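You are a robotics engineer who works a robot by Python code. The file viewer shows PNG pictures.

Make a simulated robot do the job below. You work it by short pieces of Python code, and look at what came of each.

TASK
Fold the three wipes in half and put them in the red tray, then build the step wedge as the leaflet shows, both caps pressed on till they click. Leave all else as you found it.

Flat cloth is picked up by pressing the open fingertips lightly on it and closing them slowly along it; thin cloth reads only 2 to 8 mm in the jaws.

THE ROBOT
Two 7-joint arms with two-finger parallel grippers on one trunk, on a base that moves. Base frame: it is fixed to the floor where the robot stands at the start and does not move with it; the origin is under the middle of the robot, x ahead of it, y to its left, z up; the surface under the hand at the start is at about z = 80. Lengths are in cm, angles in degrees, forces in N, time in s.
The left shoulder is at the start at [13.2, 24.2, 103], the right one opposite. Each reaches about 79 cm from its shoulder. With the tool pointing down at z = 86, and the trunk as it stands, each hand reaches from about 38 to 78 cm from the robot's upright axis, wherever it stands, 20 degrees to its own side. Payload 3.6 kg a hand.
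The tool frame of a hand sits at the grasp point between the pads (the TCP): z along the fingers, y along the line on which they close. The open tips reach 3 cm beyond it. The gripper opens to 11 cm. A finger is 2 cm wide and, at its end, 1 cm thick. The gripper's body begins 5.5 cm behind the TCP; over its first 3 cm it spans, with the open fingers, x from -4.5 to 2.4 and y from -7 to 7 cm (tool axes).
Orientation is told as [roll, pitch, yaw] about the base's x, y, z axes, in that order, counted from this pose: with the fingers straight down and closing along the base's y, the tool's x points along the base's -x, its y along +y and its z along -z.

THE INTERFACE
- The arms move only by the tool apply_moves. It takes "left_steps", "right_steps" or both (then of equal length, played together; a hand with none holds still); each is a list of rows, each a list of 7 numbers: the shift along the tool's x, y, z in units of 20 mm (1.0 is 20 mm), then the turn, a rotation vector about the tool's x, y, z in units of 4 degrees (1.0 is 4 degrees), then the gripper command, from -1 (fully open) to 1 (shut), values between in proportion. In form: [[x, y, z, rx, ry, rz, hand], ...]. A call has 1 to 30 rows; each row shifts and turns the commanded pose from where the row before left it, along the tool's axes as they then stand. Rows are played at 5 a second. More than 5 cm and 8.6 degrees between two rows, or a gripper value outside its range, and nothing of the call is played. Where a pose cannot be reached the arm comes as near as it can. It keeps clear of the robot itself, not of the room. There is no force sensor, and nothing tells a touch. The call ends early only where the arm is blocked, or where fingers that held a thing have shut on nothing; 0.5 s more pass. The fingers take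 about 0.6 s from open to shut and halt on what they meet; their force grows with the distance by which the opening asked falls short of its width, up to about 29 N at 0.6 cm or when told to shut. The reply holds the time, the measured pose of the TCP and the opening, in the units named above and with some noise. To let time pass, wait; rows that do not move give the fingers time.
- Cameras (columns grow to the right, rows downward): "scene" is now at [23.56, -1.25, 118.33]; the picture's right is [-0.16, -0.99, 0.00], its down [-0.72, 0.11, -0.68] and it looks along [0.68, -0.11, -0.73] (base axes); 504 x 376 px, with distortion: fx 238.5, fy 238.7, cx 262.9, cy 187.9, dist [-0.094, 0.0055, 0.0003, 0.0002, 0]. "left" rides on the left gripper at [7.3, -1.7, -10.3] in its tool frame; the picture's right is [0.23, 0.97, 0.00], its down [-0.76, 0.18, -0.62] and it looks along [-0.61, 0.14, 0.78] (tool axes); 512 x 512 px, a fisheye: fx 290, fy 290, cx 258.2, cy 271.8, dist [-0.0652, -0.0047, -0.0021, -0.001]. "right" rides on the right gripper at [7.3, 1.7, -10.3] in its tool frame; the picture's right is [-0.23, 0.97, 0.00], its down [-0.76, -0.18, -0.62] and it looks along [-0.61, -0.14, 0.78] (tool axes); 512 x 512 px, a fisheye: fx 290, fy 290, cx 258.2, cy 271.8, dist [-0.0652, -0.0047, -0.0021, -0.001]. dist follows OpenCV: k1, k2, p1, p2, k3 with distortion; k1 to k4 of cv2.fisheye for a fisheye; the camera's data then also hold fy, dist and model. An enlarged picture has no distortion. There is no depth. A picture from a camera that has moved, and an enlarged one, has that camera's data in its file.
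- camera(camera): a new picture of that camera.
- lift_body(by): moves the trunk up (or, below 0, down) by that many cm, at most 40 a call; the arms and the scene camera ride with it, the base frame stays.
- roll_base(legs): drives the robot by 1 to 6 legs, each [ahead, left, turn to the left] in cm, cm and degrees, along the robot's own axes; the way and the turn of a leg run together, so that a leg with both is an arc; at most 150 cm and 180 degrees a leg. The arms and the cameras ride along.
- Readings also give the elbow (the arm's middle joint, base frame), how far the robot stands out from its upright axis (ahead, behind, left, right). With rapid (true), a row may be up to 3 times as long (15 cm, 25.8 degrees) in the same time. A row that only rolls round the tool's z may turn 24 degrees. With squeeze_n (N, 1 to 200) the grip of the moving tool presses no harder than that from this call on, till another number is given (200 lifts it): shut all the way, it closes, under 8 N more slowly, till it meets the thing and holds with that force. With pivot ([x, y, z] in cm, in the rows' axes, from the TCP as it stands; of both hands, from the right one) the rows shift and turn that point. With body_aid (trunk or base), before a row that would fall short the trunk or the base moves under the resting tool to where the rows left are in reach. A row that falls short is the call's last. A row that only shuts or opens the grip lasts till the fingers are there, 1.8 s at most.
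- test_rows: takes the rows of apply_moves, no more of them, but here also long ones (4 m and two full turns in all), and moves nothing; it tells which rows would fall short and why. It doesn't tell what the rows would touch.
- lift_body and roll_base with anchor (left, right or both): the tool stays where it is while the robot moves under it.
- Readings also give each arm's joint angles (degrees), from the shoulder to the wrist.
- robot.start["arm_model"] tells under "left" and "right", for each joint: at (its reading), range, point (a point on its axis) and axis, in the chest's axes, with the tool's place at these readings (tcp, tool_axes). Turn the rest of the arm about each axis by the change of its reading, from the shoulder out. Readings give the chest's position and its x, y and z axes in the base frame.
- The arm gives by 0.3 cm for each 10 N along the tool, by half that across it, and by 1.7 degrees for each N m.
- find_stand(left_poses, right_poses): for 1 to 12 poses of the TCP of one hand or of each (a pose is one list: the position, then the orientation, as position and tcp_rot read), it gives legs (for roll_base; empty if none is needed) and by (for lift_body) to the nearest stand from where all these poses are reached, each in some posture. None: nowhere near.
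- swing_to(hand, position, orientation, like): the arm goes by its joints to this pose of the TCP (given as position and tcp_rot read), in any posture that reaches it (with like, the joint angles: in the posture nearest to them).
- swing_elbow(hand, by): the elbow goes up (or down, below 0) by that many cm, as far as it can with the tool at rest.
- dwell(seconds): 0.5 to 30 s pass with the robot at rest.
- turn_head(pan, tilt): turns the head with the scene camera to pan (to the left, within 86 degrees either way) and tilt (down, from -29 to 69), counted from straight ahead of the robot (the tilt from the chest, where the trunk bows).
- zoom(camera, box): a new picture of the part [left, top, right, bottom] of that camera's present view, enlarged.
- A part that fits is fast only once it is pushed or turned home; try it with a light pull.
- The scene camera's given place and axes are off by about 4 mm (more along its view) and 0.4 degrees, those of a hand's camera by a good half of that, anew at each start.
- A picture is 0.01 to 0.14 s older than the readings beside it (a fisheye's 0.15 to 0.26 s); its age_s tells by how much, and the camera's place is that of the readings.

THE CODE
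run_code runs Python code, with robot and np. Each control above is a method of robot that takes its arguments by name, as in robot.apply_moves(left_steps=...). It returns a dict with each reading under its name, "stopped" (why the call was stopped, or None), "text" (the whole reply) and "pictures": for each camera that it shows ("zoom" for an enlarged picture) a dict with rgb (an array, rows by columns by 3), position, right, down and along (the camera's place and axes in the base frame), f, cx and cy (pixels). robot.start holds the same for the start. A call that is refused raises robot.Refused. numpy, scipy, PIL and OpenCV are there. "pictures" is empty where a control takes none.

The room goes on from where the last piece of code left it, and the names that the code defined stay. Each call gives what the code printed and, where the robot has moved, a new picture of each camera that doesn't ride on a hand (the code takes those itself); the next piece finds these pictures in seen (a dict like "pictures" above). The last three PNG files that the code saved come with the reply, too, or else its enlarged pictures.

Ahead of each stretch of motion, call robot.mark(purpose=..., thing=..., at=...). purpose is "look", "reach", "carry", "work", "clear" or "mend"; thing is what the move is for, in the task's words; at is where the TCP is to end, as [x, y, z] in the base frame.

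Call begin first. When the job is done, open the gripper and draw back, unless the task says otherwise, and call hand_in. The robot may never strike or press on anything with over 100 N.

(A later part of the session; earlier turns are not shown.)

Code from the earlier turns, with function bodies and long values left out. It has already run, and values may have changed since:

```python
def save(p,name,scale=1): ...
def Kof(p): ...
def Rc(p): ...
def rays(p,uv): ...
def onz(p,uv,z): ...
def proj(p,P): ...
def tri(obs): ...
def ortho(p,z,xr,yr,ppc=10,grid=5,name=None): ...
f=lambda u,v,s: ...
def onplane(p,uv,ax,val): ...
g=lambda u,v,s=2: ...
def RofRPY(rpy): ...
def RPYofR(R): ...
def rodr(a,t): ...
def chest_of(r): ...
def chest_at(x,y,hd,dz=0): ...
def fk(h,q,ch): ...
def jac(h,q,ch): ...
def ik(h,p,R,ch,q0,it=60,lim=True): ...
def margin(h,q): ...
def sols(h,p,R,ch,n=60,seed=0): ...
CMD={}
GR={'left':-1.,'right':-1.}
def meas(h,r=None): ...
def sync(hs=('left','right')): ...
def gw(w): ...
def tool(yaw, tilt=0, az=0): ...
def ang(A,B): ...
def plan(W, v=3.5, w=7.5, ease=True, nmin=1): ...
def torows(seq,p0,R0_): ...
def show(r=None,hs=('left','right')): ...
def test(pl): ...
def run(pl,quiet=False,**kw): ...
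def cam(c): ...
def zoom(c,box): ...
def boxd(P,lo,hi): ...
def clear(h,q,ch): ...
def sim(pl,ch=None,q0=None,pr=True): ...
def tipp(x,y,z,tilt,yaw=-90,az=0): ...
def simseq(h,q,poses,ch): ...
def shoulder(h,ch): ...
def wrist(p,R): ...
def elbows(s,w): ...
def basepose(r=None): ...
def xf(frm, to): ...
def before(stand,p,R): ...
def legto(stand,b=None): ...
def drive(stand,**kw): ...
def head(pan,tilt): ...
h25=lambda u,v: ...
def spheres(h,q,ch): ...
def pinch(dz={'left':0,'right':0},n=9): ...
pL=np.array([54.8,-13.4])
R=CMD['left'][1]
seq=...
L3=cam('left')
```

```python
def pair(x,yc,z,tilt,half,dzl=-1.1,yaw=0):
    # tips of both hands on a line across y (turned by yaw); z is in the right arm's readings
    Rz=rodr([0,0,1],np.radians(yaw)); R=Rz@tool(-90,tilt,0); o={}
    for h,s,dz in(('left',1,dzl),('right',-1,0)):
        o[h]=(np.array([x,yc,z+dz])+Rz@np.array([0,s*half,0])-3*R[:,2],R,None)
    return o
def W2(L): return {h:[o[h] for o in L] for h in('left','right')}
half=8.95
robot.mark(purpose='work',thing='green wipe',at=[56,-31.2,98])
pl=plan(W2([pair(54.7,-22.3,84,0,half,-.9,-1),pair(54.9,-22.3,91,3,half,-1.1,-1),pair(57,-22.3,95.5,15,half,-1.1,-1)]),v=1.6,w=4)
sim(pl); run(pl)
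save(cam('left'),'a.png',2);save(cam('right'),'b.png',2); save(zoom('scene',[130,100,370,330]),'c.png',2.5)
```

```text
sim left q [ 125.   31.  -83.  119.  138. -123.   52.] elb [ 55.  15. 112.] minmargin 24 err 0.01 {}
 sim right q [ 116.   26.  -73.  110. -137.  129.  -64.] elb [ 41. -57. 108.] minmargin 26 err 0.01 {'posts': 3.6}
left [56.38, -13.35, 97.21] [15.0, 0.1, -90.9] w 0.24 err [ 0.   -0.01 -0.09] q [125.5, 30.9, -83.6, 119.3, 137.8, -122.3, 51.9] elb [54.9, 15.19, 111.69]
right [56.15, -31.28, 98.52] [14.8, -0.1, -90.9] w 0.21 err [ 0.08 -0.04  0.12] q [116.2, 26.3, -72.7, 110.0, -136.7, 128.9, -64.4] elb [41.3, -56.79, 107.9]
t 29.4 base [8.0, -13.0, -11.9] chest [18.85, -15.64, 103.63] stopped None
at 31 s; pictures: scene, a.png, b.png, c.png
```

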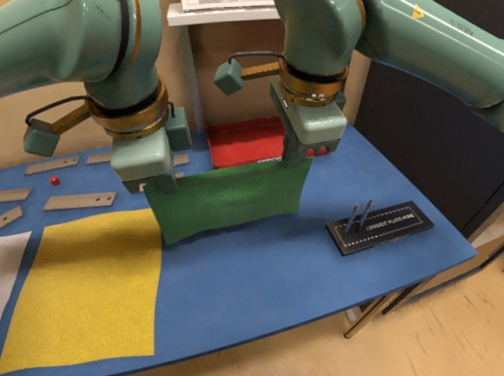

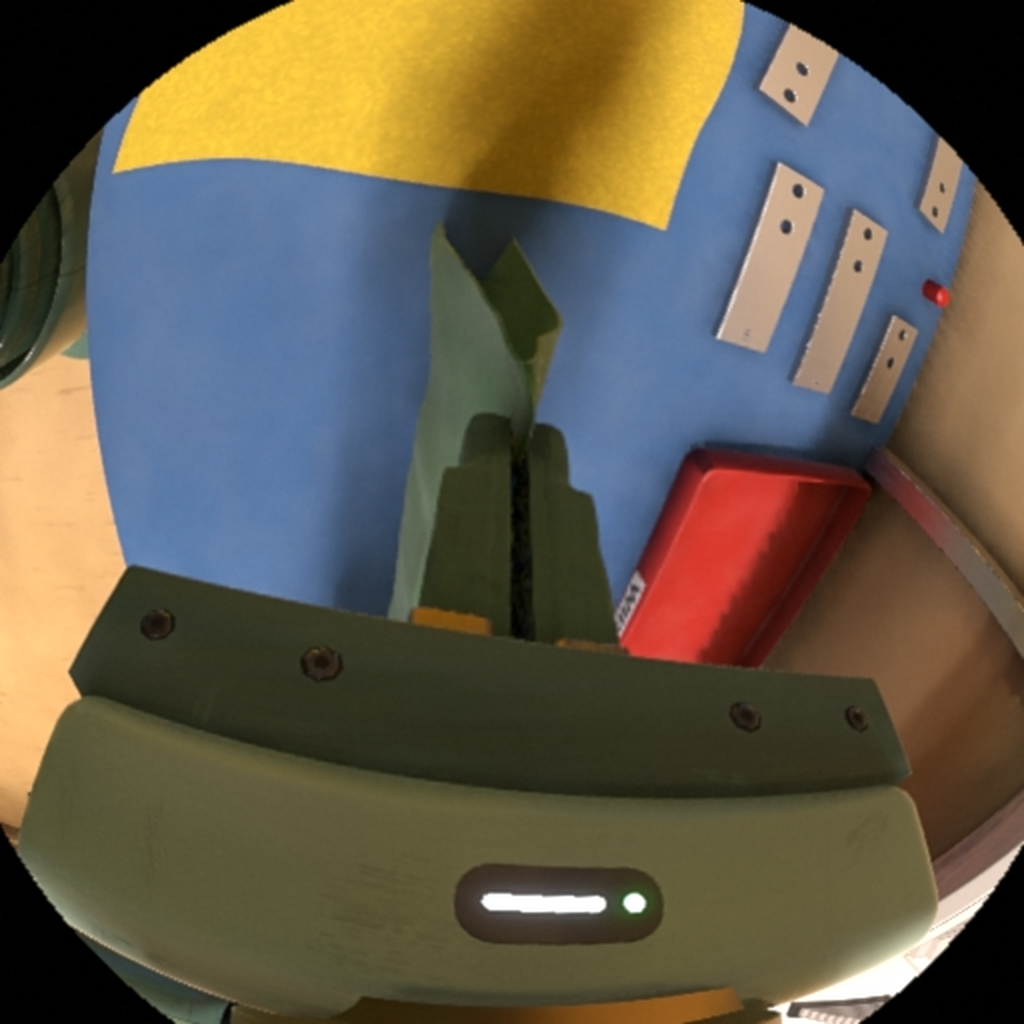

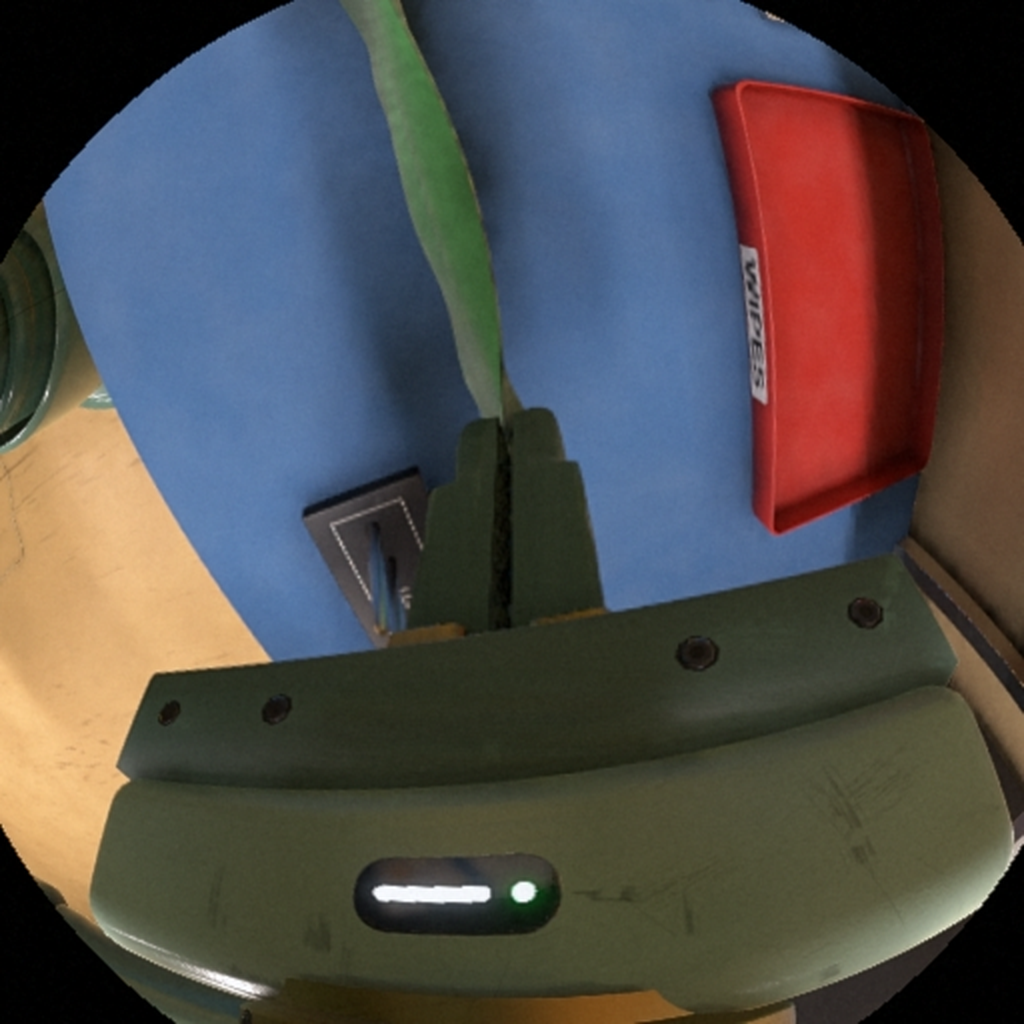

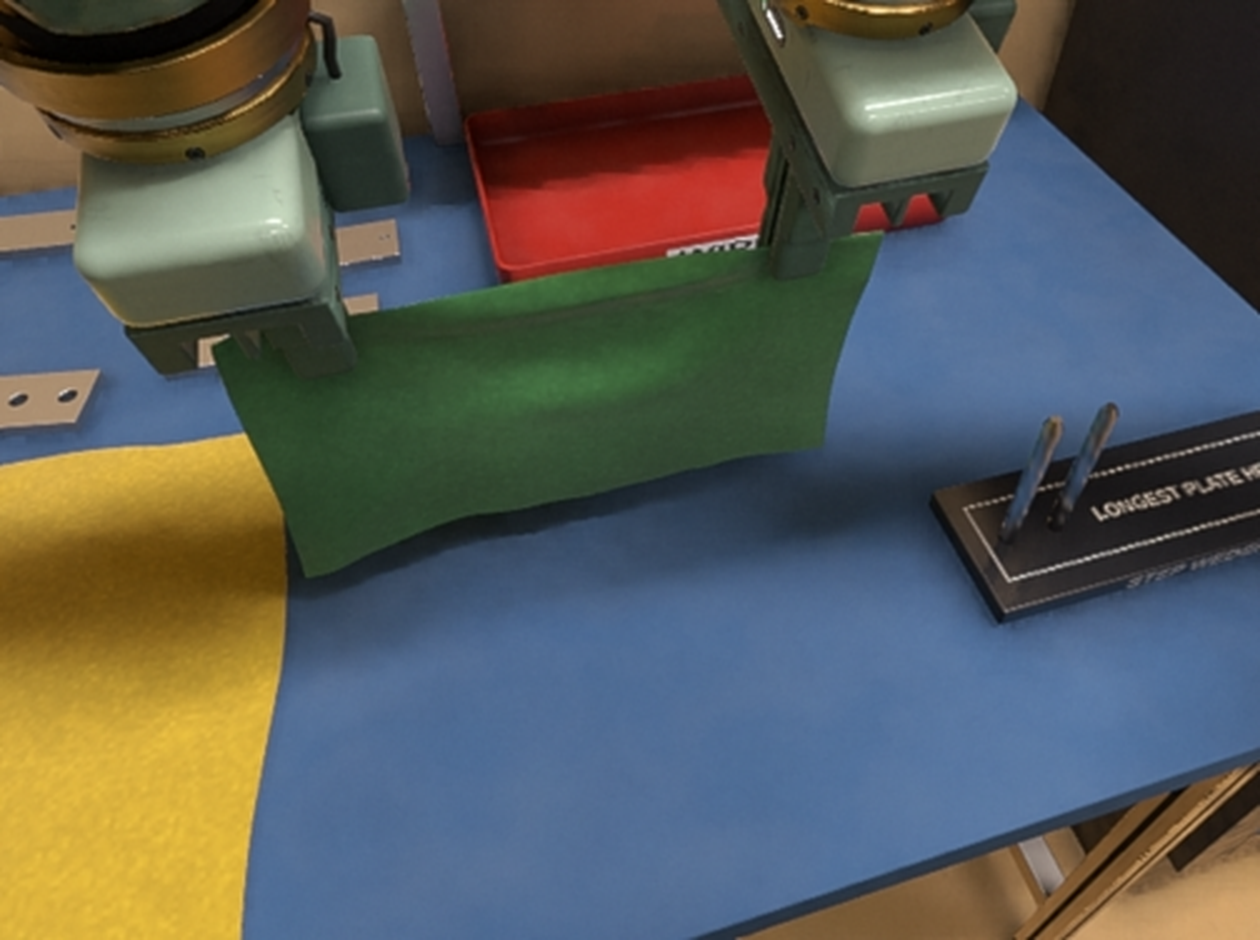

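```python
R4=cam('right');L4=cam('left')
for zt in(83,83.5):
    print(onz(R4,[g(740,82),g(926,121),g(927,470),g(777,532)],zt))
print(onz(L4,[g(706,466),g(871,486)],82.6))
print(tri([(R4,g(740,82)),(L4,g(706,466))]),tri([(R4,g(926,121)),(L4,g(871,486))]))
print(onz(R4,[g(712,97),g(754,515)],80.5))
T=(15.5,-16,-10)
def simat(stand,W,**kw):
    Rz,t=xf(basepose(),stand); old=dict(CMD)
    for h in W: CMD[h]=(Rz@CMD[h][0]+t,Rz@CMD[h][1])
    try: pl=plan(W,**kw); res=sim(pl,ch=chest_at(*stand))
    finally: CMD.update(old)
    return res
yc=-35.7
way=[pair(69.5,yc,95.2,36,half),pair(76,yc,94,43,half),pair(81,yc,91,43,half),pair(85.5,yc,86.5,35,half),pair(89,yc,82,22,half)]
for k in range(1,6): print(k); simat(T,W2(way[:k]),v=2)
```

```text
[[ 75.46 -20.3   83.  ]
 [ 94.43 -20.41  83.  ]
 [ 93.19 -51.57  83.  ]
 [ 74.96 -50.75  83.  ]]
[[ 75.07 -20.37  83.5 ]
 [ 93.67 -20.47  83.5 ]
 [ 92.45 -51.04  83.5 ]
 [ 74.58 -50.23  83.5 ]]
[[ 74.01 -20.35  82.6 ]
 [ 92.25 -20.37  82.6 ]]
(array([ 74.78, -20.42,  82.77]), [0.685, 0.685]) (array([ 93.36, -20.54,  82.8 ]), [0.756, 0.756])
[[ 75.   -21.13  80.5 ]
 [ 74.53 -50.71  80.5 ]]
1
 sim left q [ 123.    8.  -88.  105.  114. -124.   58.] elb [ 63.   2. 111.] minmargin 26 err 0.0 {}
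 sim right q [ 107.   50.  -68.  123. -147.  110.  -67.] elb [ 42. -68. 103.] minmargin 17 err 0.0 {'cab': 1.5}
2
 sim left q [ 116.    9.  -88.   99.   98. -122.   48.] elb [ 63.   2. 108.] minmargin 26 err 0.0 {'shelf': 5.6}
 sim right q [ 102.   46.  -68.  114. -153.   99.  -66.] elb [ 44. -66. 101.] minmargin 11 err 0.0 {'cab': 1.5, 'shelf': 4.7}
3
 sim left q [ 110.    9.  -86.   90.   86. -115.   36.] elb [ 64.   2. 104.] minmargin 26 err 0.0 {'shelf': 5.5}
 sim right q [  98.   40.  -69.  103. -155.   92.  -68.] elb [ 46. -64. 100.] minmargin 9 err 0.0 {'cab': 1.5, 'shelf': 4.6}
4
 sim left q [ 105.    6.  -84.   73.   84. -104.   19.] elb [ 63.   1. 101.] minmargin 26 err 0.0 {'shelf': 3.2}
 sim right q [  98.   31.  -71.   83. -149.   89.  -76.] elb [ 49. -60.  99.] minmargin 10 err 0.0 {'cab': 1.5, 'shelf': 2.2}
5
 sim left q [102.  -4. -79.  42.  89. -97.  -4.] elb [ 62.  -5. 100.] minmargin 19 err 0.0 {'shelf': 3.3, 'leg': 4.6, 'wall': 3.9}
 sim right q [ 101.   16.  -74.   51. -140.   91.  -93.] elb [ 53. -53. 100.] minmargin 10 err 0.0 {'cab': 1.5, 'shelf': 2.3, 'wall': 3.9, 'posts': 5.8, 'leaflet': 4.9}
at 31 s; pictures: none, as the robot has not moved
```

```python
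T=(15.3,-14.7,-12)
way=[pair(72,yc,95,38,half),pair(77,yc,93.5,44,half),pair(81.5,yc,90.3,45,half),pair(85.5,yc,86.2,40,half),pair(89.3,yc,81.9,24,half)]
simat(T,W2(way),v=2)
robot.mark(purpose='carry',thing='green wipe',at=[88,-44.6,84.6])
drive(T)
pl=plan(W2(way[:2]),v=2,w=4); test(pl); sim(pl); run(pl)
save(cam('left'),'a.png',2);save(cam('right'),'b.png',2)
```

```text
sim left q [102.  -2. -81.  45.  87. -96.  -2.] elb [ 63.  -4. 100.] minmargin 21 err 0.0 {'shelf': 4.8, 'leg': 4.6, 'wall': 4.0, 'table': 5.7}
 sim right q [ 101.   13.  -73.   46. -140.   87.  -95.] elb [ 52. -52. 100.] minmargin 9 err 0.01 {'cab': 3.1, 'shelf': 3.8, 'wall': 4.0, 'posts': 5.0, 'leaflet': 5.8}
left [63.93, -15.27, 97.22] [14.9, 0.1, -91.1] w 0.24 err [0. 0. 0.] q [125.5, 30.8, -83.6, 119.2, 137.9, -122.3, 51.8] elb [62.41, 13.21, 111.69]
right [63.62, -33.18, 98.49] [14.7, -0.1, -91.1] w 0.21 err [0. 0. 0.] q [116.2, 26.3, -72.7, 110.0, -136.6, 128.9, -64.4] elb [48.69, -58.68, 107.9]
t 33.2 base [15.08, -15.04, -12.3] chest [26.39, -17.41, 103.62] stopped None
11 rows: every row is in reach
 sim left q [ 115.   11.  -89.   99.   96. -122.   49.] elb [ 64.   2. 107.] minmargin 26 err 0.0 {'shelf': 5.8}
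 sim right q [ 100.   42.  -68.  110. -154.   96.  -67.] elb [ 43. -65. 101.] minmargin 10 err 0.0 {'cab': 2.9, 'shelf': 4.8}
left [74.89, -26.76, 94.62] [44.1, 0.2, -90.1] w 0.24 err [-0.03 -0.01  0.06] q [115.5, 10.8, -88.6, 98.9, 95.9, -122.2, 48.6] elb [64.1, 2.09, 107.1]
right [74.86, -44.71, 95.65] [44.0, 0.1, -89.8] w 0.21 err [-0.06 -0.06 -0.01] q [100.3, 42.2, -68.2, 109.8, -153.7, 95.7, -67.3] elb [43.1, -65.3, 100.7]
t 36.6 base [15.06, -15.04, -12.3] chest [26.25, -17.43, 103.68] stopped None
at 37 s; pictures: scene, a.png, b.png
```

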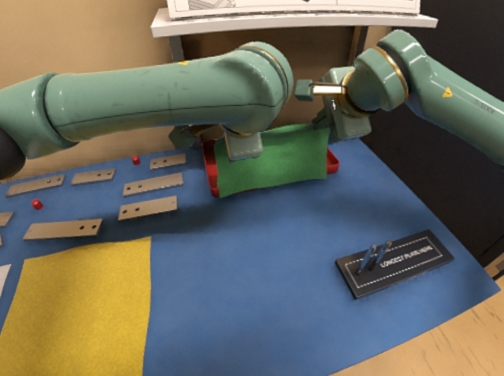

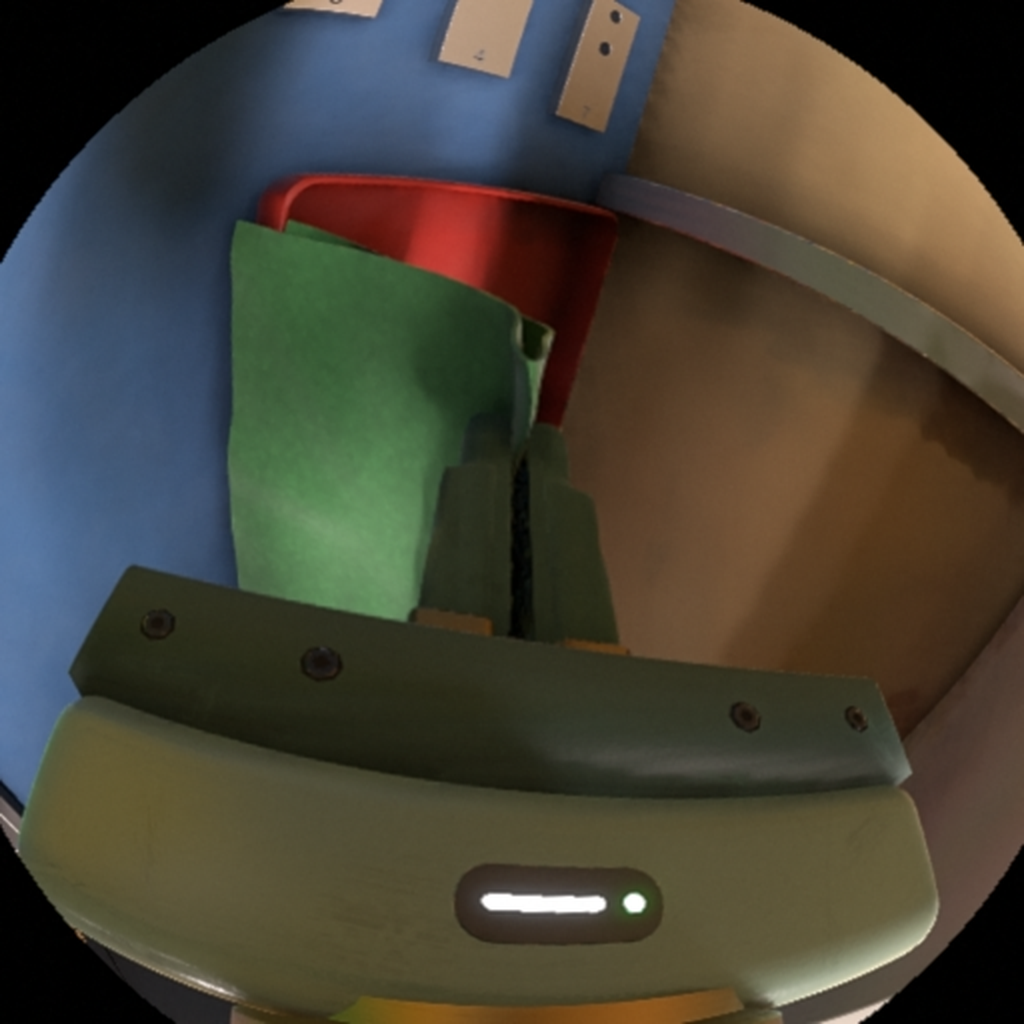

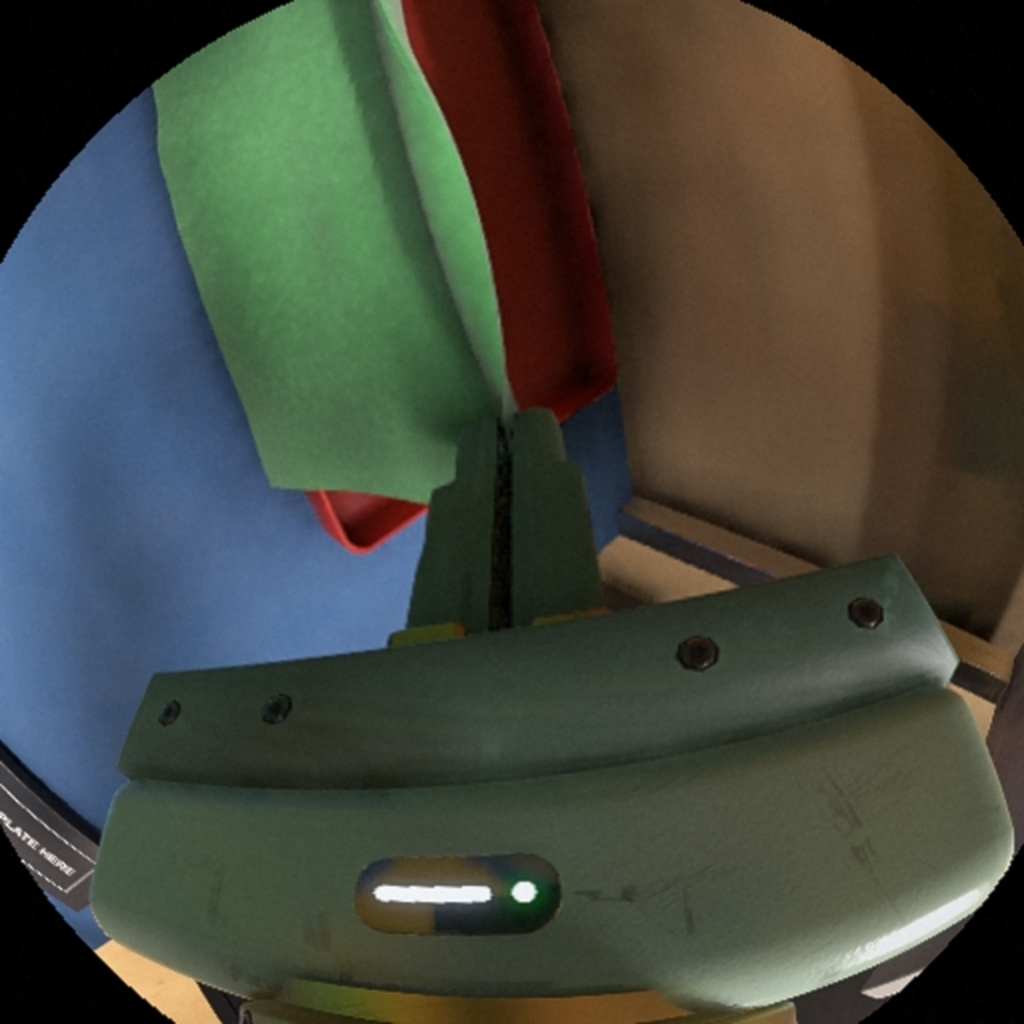

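```python
way=[pair(81.5,yc,90.3,45,half),pair(85.5,yc,86.2,40,half,-1.),pair(89.3,yc,82.0,24,half,-.7)]
pl=plan(W2(way),v=1.6,w=4); test(pl); sim(pl); run(pl)
save(cam('left'),'a.png',2);save(cam('right'),'b.png',2); save(zoom('scene',[180,100,360,220]),'c.png',2)
```

```text
13 rows: every row is in reach
 sim left q [103.   0. -81.  47.  88. -97.  -1.] elb [ 63.  -4. 100.] minmargin 23 err 0.0 {'shelf': 4.7, 'leg': 4.6, 'wall': 4.0}
 sim right q [ 101.   12.  -73.   46. -140.   87.  -95.] elb [ 52. -52. 100.] minmargin 8 err 0.0 {'cab': 4.1, 'shelf': 3.8, 'wall': 4.0, 'posts': 5.2, 'leaflet': 5.8}
left [88.03, -26.8, 84.04] [24.1, 0.1, -90.1] w 0.24 err [-0.05 -0.05 -0.  ] q [102.5, 0.4, -80.4, 48.3, 88.1, -97.3, 0.0] elb [63.09, -3.5, 100.31]
right [88.04, -44.66, 84.76] [23.9, 0.1, -89.8] w 0.21 err [-0.04 -0.01  0.02] q [102.2, 12.8, -76.3, 46.9, -136.3, 86.0, -93.8] elb [52.29, -52.1, 100.4]
t 40.2 base [15.06, -15.04, -12.3] chest [26.32, -17.44, 103.58] stopped None
at 40 s; pictures: scene, a.png, b.png, c.png
```

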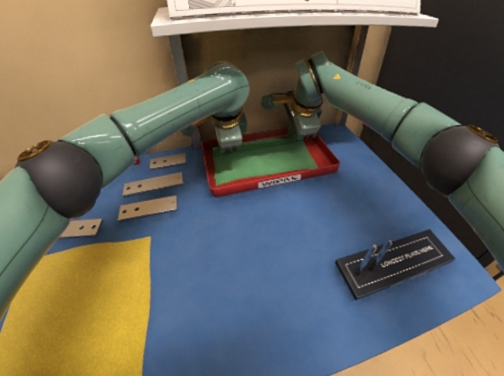

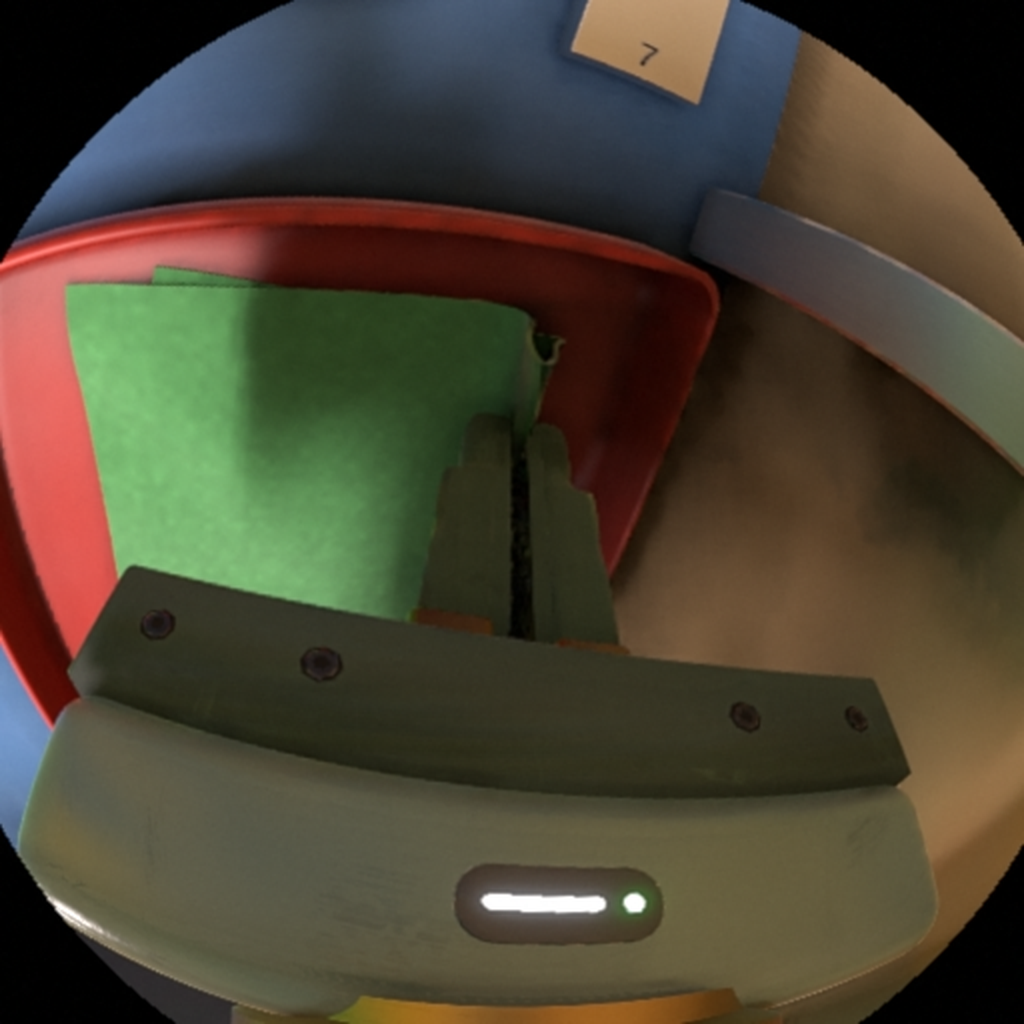

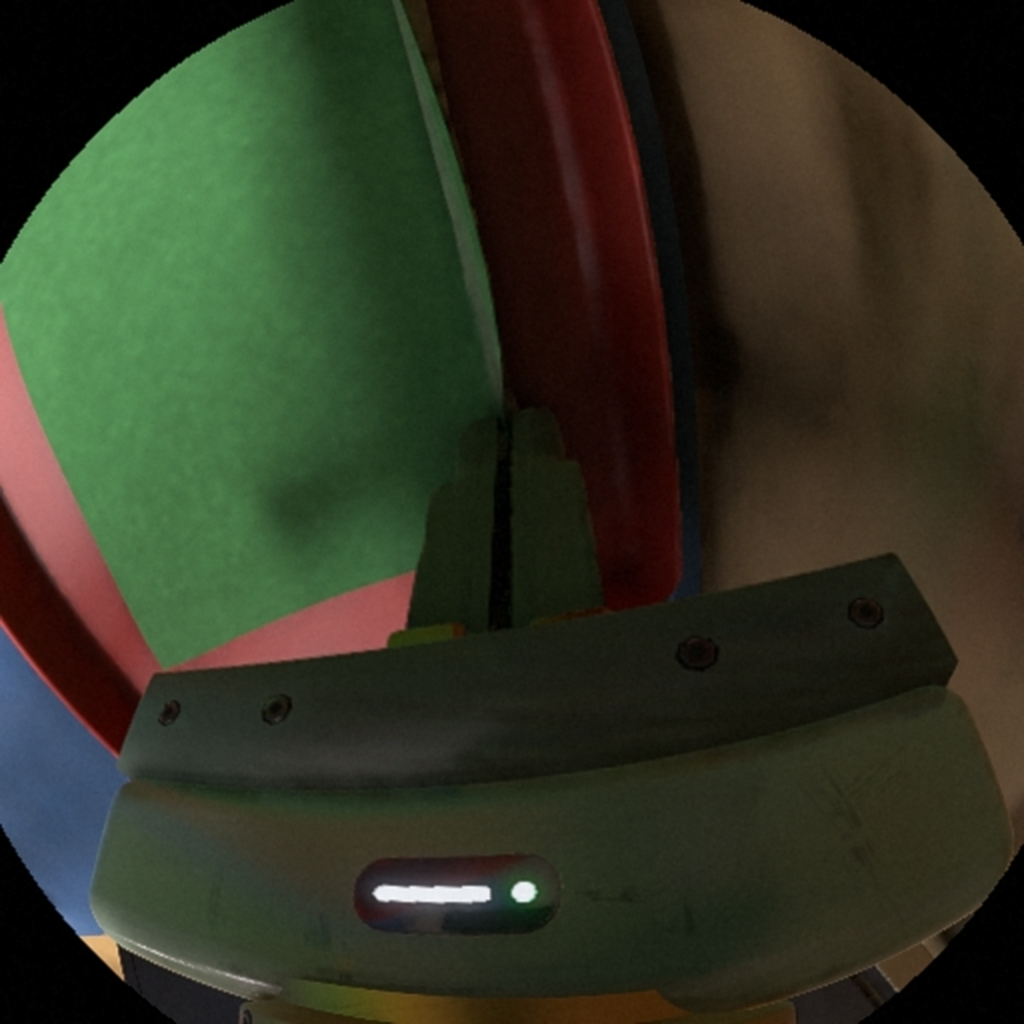

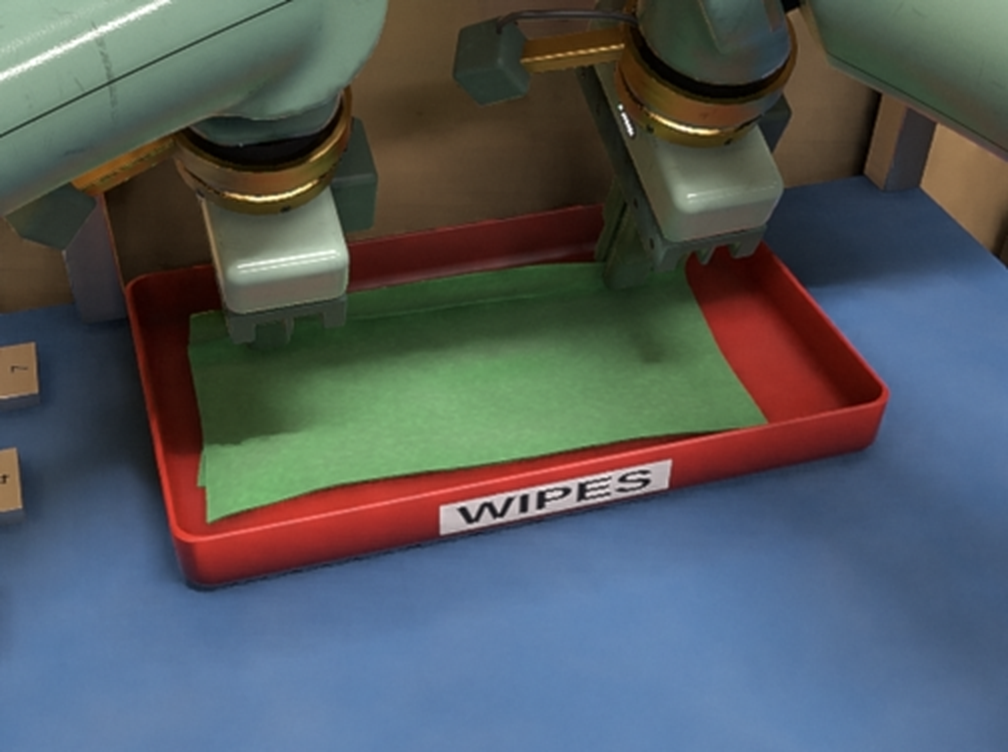

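```python
L5=cam('left');R5=cam('right')
print(onz(L5,[g(65,285),g(155,268)],80.35),onz(R5,[g(165,670)],81))
ortho(L5,80.3,(70,96),(-38,-15),30,2,'a.png');ortho(R5,81,(70,96),(-54,-30),30,2,'b.png')
save(zoom('left',[200,120,330,250]),'c.png',2)
```

```text
[[ 77.78 -22.17  80.35]
 [ 80.12 -22.16  80.35]] [[ 76.92 -46.87  81.  ]]
at 40 s; pictures: a.png, b.png, c.png
```

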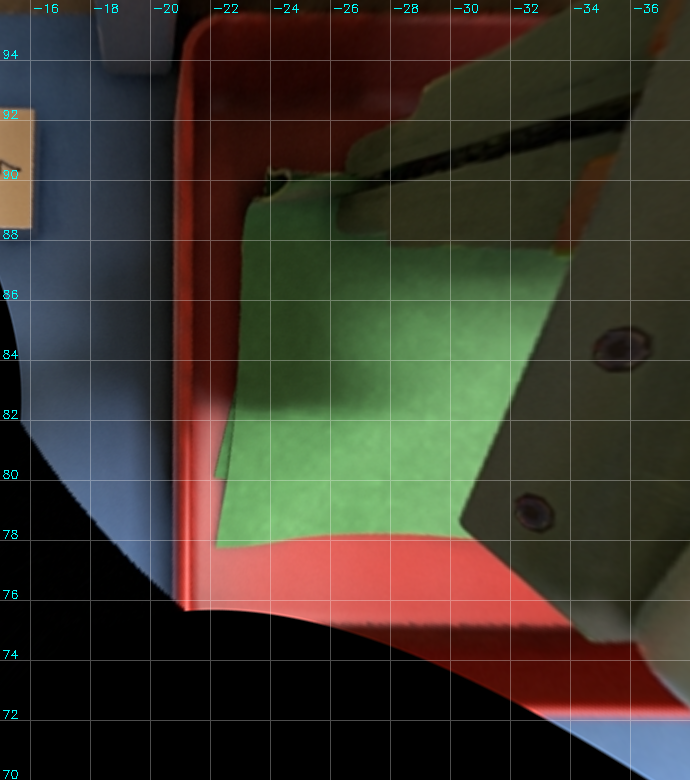

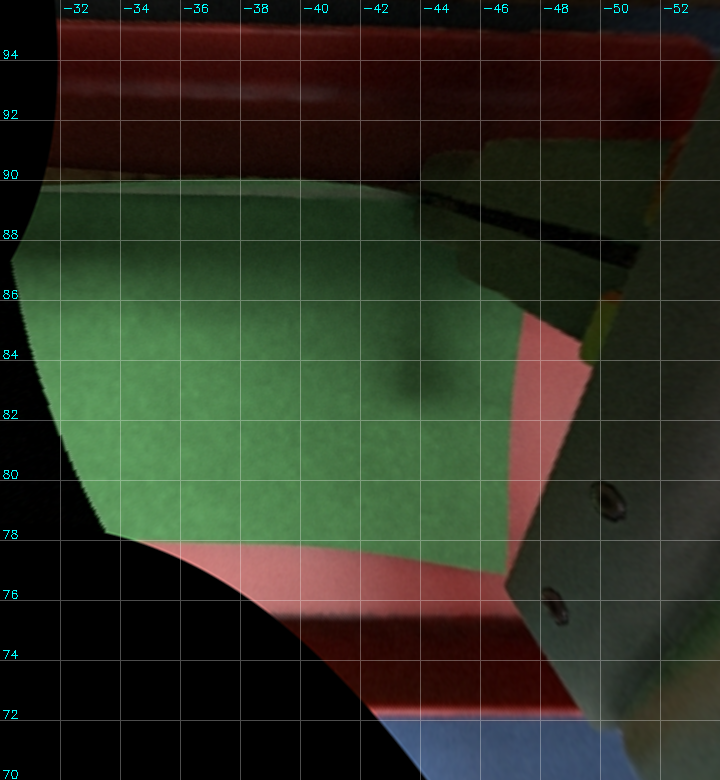

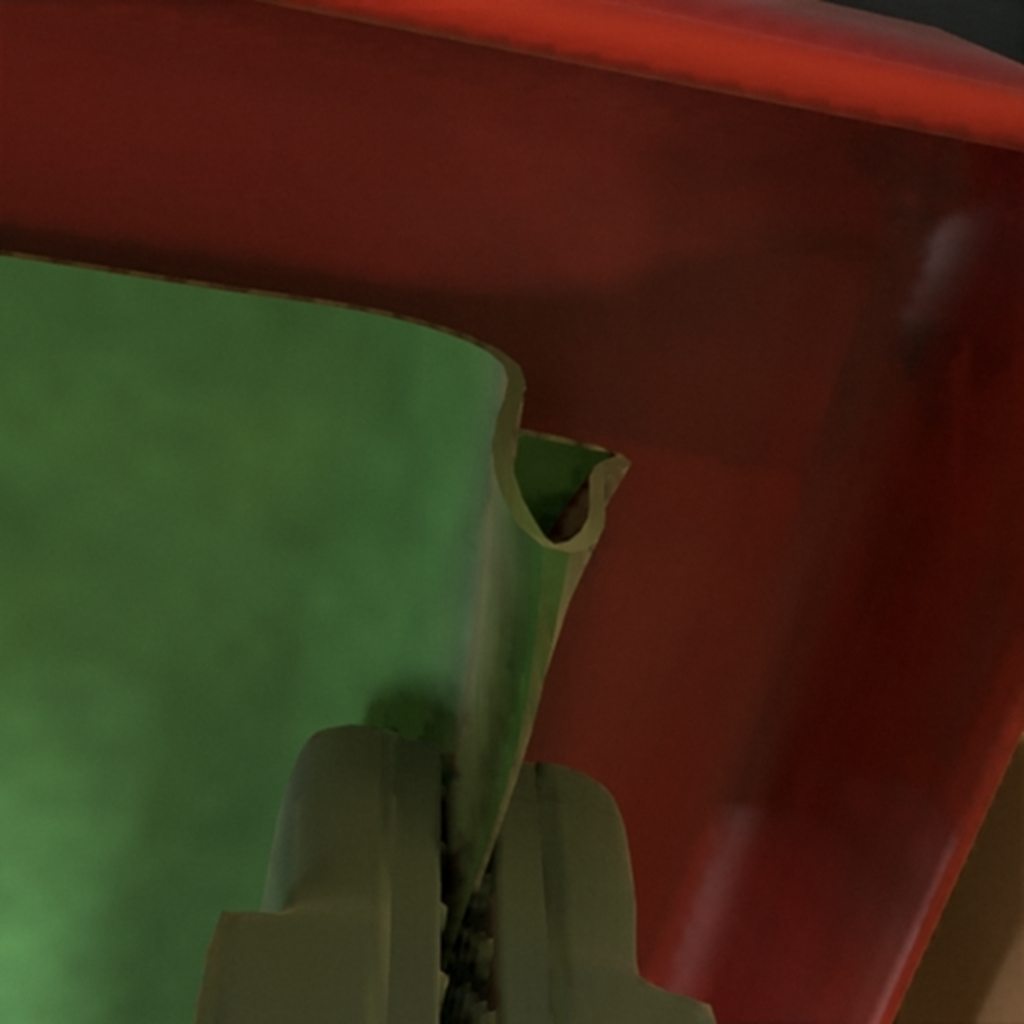

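```python
def wid(o,w): return {h:(v[0],v[1],w) for h,v in o.items()}
robot.mark(purpose='clear',thing='green wipe',at=[89.2,-44.6,85.4])
pl=plan(W2([wid(pair(90.0,yc,82.35,26,half,-.7),1.5),wid(pair(90.8,yc,82.7,29,half,-.7),1.5)]),v=.5,w=2,ease=False); sim(pl); run(pl)
save(cam('left'),'a.png',2);save(cam('right'),'b.png',2); save(zoom('scene',[180,100,360,220]),'c.png',2)
```

```text
sim left q [103.   1. -82.  49.  83. -93.  -0.] elb [ 63.  -3. 100.] minmargin 23 err 0.0 {'shelf': 5.1, 'leg': 4.3, 'wall': 3.5}
 sim right q [ 101.   13.  -75.   47. -138.   81.  -91.] elb [ 52. -52. 100.] minmargin 26 err 0.01 {'shelf': 4.4, 'wall': 3.5, 'posts': 5.4, 'leaflet': 5.9}
left [89.32, -26.76, 84.59] [28.7, -0.1, -90.1] w 1.54 err [-0.03 -0.01 -0.03] q [102.8, 1.0, -81.4, 49.3, 83.3, -93.8, 0.0] elb [63.19, -3.21, 100.4]
right [89.28, -44.69, 85.37] [28.9, 0.2, -89.8] w 1.5 err [-0.07 -0.04  0.05] q [101.5, 13.3, -74.9, 48.1, -137.7, 81.1, -90.8] elb [52.21, -52.39, 100.01]
t 41.1 base [15.06, -15.04, -12.3] chest [26.33, -17.46, 103.58] stopped None
at 41 s; pictures: scene, a.png, b.png, c.png
```

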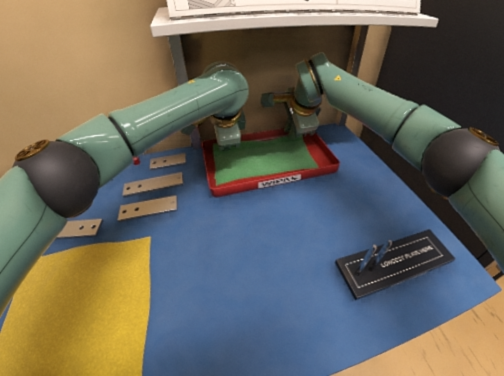

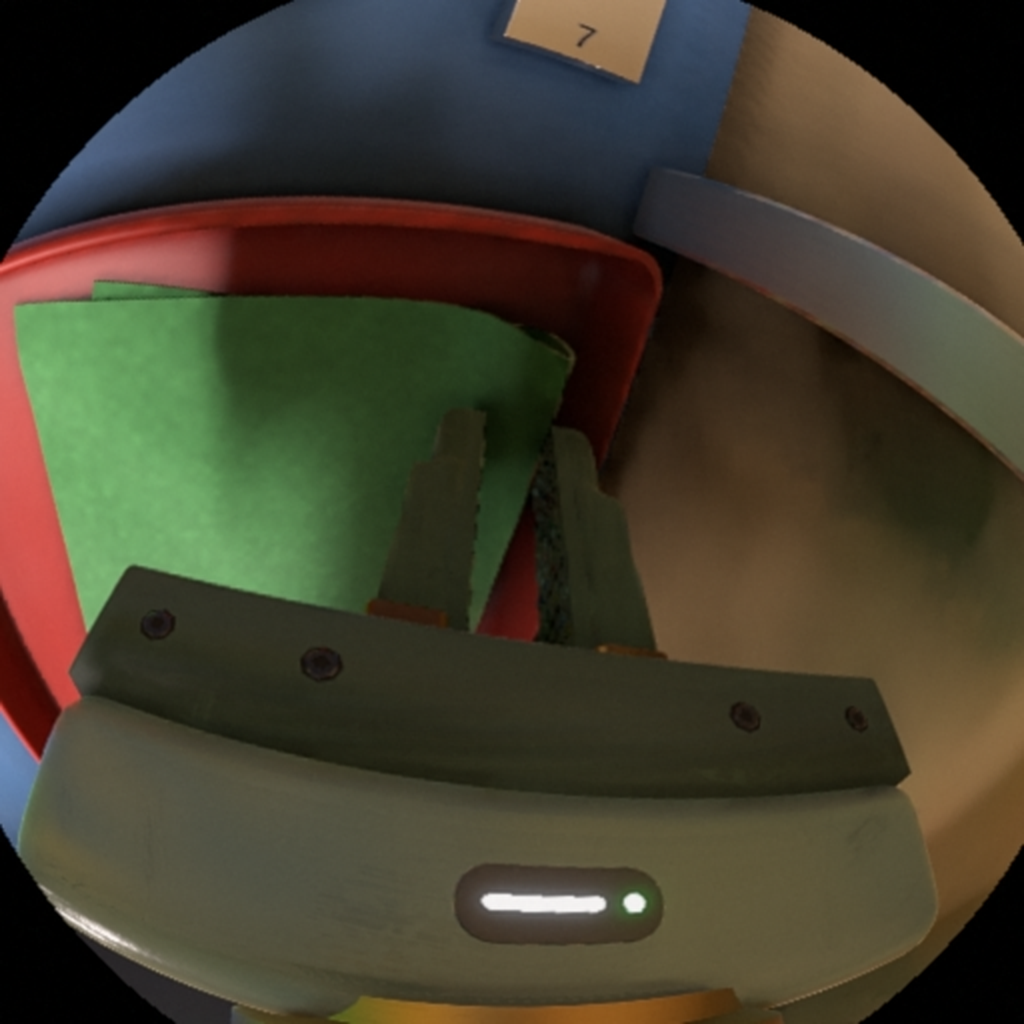

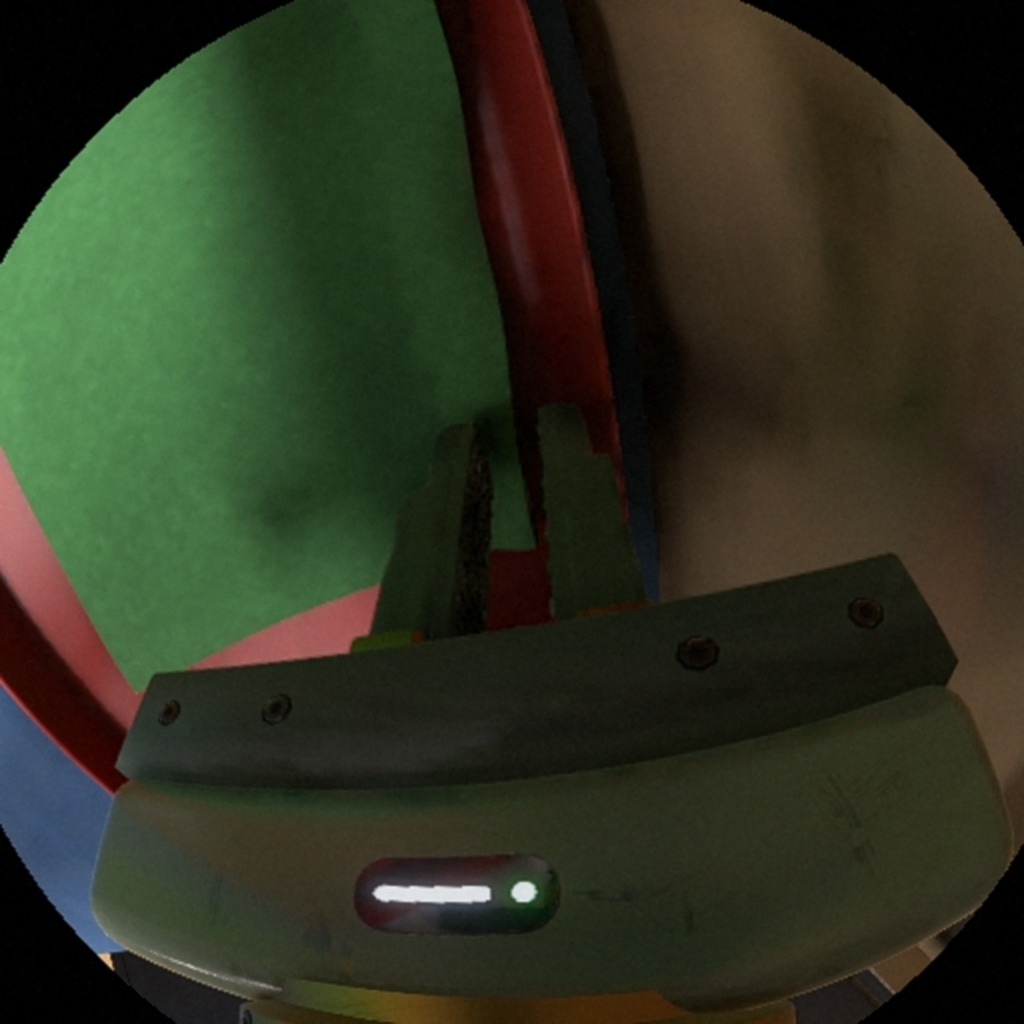

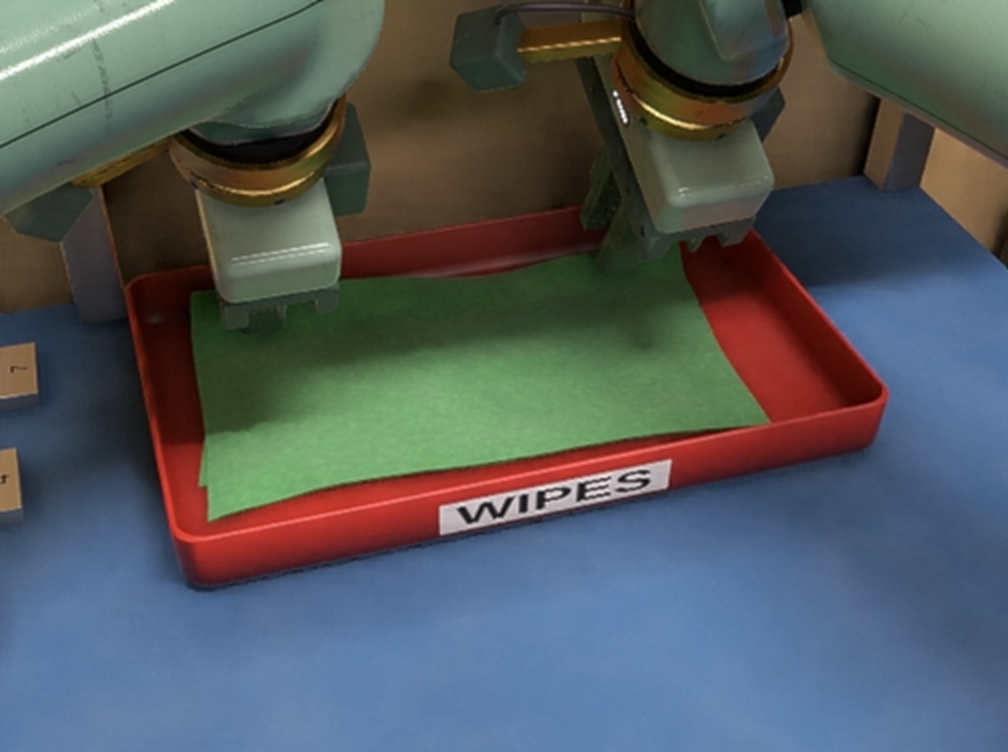

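```python
Y=(10.5,-9,11)
def hover(stand,x,yc_,z,yaw,w=4.4):
    o=pair(x,yc_,z,0,9,-.7,yaw); return {h:before(stand,v[0],v[1])+(w,) for h,v in o.items()}
way=[pair(89.3,yc,84.6,35,half,-.7),pair(84,yc+1,88,42,half,-.7),pair(75,yc+4,91,35,half,-.7),hover(Y,54.4,5.3,91,-2)]
pl=plan(W2(way),v=3.3,w=6); test(pl); qq=sim(pl)
for h,y in(('left',14.3),('right',-3.7)): simseq(h,qq[h],[('pick',tipp(54.5,y,80.3,0)),('lift',tipp(57,y,95.5,15))],chest_at(*Y))
```

```text
15 rows: every row is in reach
 sim left q [ 114.   39.  -79.  115.  145. -126.   20.] elb [ 62.  17. 106.] minmargin 19 err 0.01 {'shelf': 3.8, 'leg': 5.0, 'wall': 4.5}
 sim right q [ 109.   17.  -72.  112. -132.  135.  -31.] elb [ 51. -54. 104.] minmargin 13 err 0.01 {'cab': 5.7, 'shelf': 3.2, 'wall': 4.6, 'leaflet': 5.8}
left pick [  98.   39.  -79.  118.  126. -120.   17.] elb [40. 39. 99.] m 26 e 0.0 {}
left lift [ 118.   40.  -74.  119.  137. -125.   22.] elb [ 40.  40. 108.] m 25 e 0.0 {}
right pick [  97.   19.  -80.  114. -141.  125.  -30.] elb [ 59. -32.  97.] m 23 e 0.0 {}
right lift [ 120.   17.  -75.  113. -138.  136.  -34.] elb [ 58. -31. 110.] m 26 e 0.0 {}
at 41 s; pictures: scene
```

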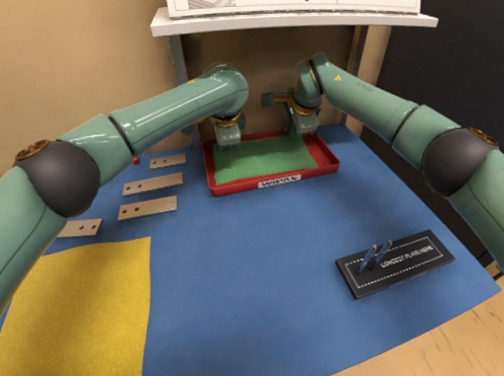

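```python
robot.mark(purpose='reach',thing='yellow wipe',at=[54.1,-3.7,94])
run(pl)
zg=zoom('scene',[180,100,360,220]); save(zg,'c.png',2)
drive(Y)
L6=cam('left');R6=cam('right')
ortho(L6,79.9,(35,75),(-12,25),20,5,'a.png');ortho(R6,80.6,(35,75),(-15,22),20,5,'b.png')
```

```text
left [64.84, -11.14, 93.29] [0.1, -0.1, -115.2] w 4.23 err [-0.04 -0.01 -0.01] q [116.8, 39.0, -81.9, 115.8, 144.4, -122.8, 17.8] elb [62.1, 17.29, 107.21]
right [57.12, -27.37, 93.98] [0.1, -0.1, -115.5] w 4.51 err [-0.07  0.04 -0.02] q [109.5, 17.1, -72.0, 112.5, -132.6, 135.7, -30.9] elb [51.5, -54.4, 104.51]
t 44.8 base [15.06, -15.04, -12.3] chest [26.34, -17.45, 103.54] stopped None
left [54.69, 14.25, 93.32] [0.2, -0.1, -91.8] w 4.23 err [0. 0. 0.] q [116.8, 39.0, -81.9, 115.8, 144.3, -122.8, 17.9] elb [40.91, 39.2, 107.2]
right [54.07, -3.73, 94.0] [0.2, -0.1, -92.1] w 4.51 err [0. 0. 0.] q [109.5, 17.2, -72.0, 112.5, -132.6, 135.6, -30.9] elb [59.58, -30.81, 104.5]
t 46.7 base [10.82, -9.01, 11.4] chest [21.89, -6.8, 103.54] stopped None
at 47 s; pictures: scene, c.png, a.png, b.png
```

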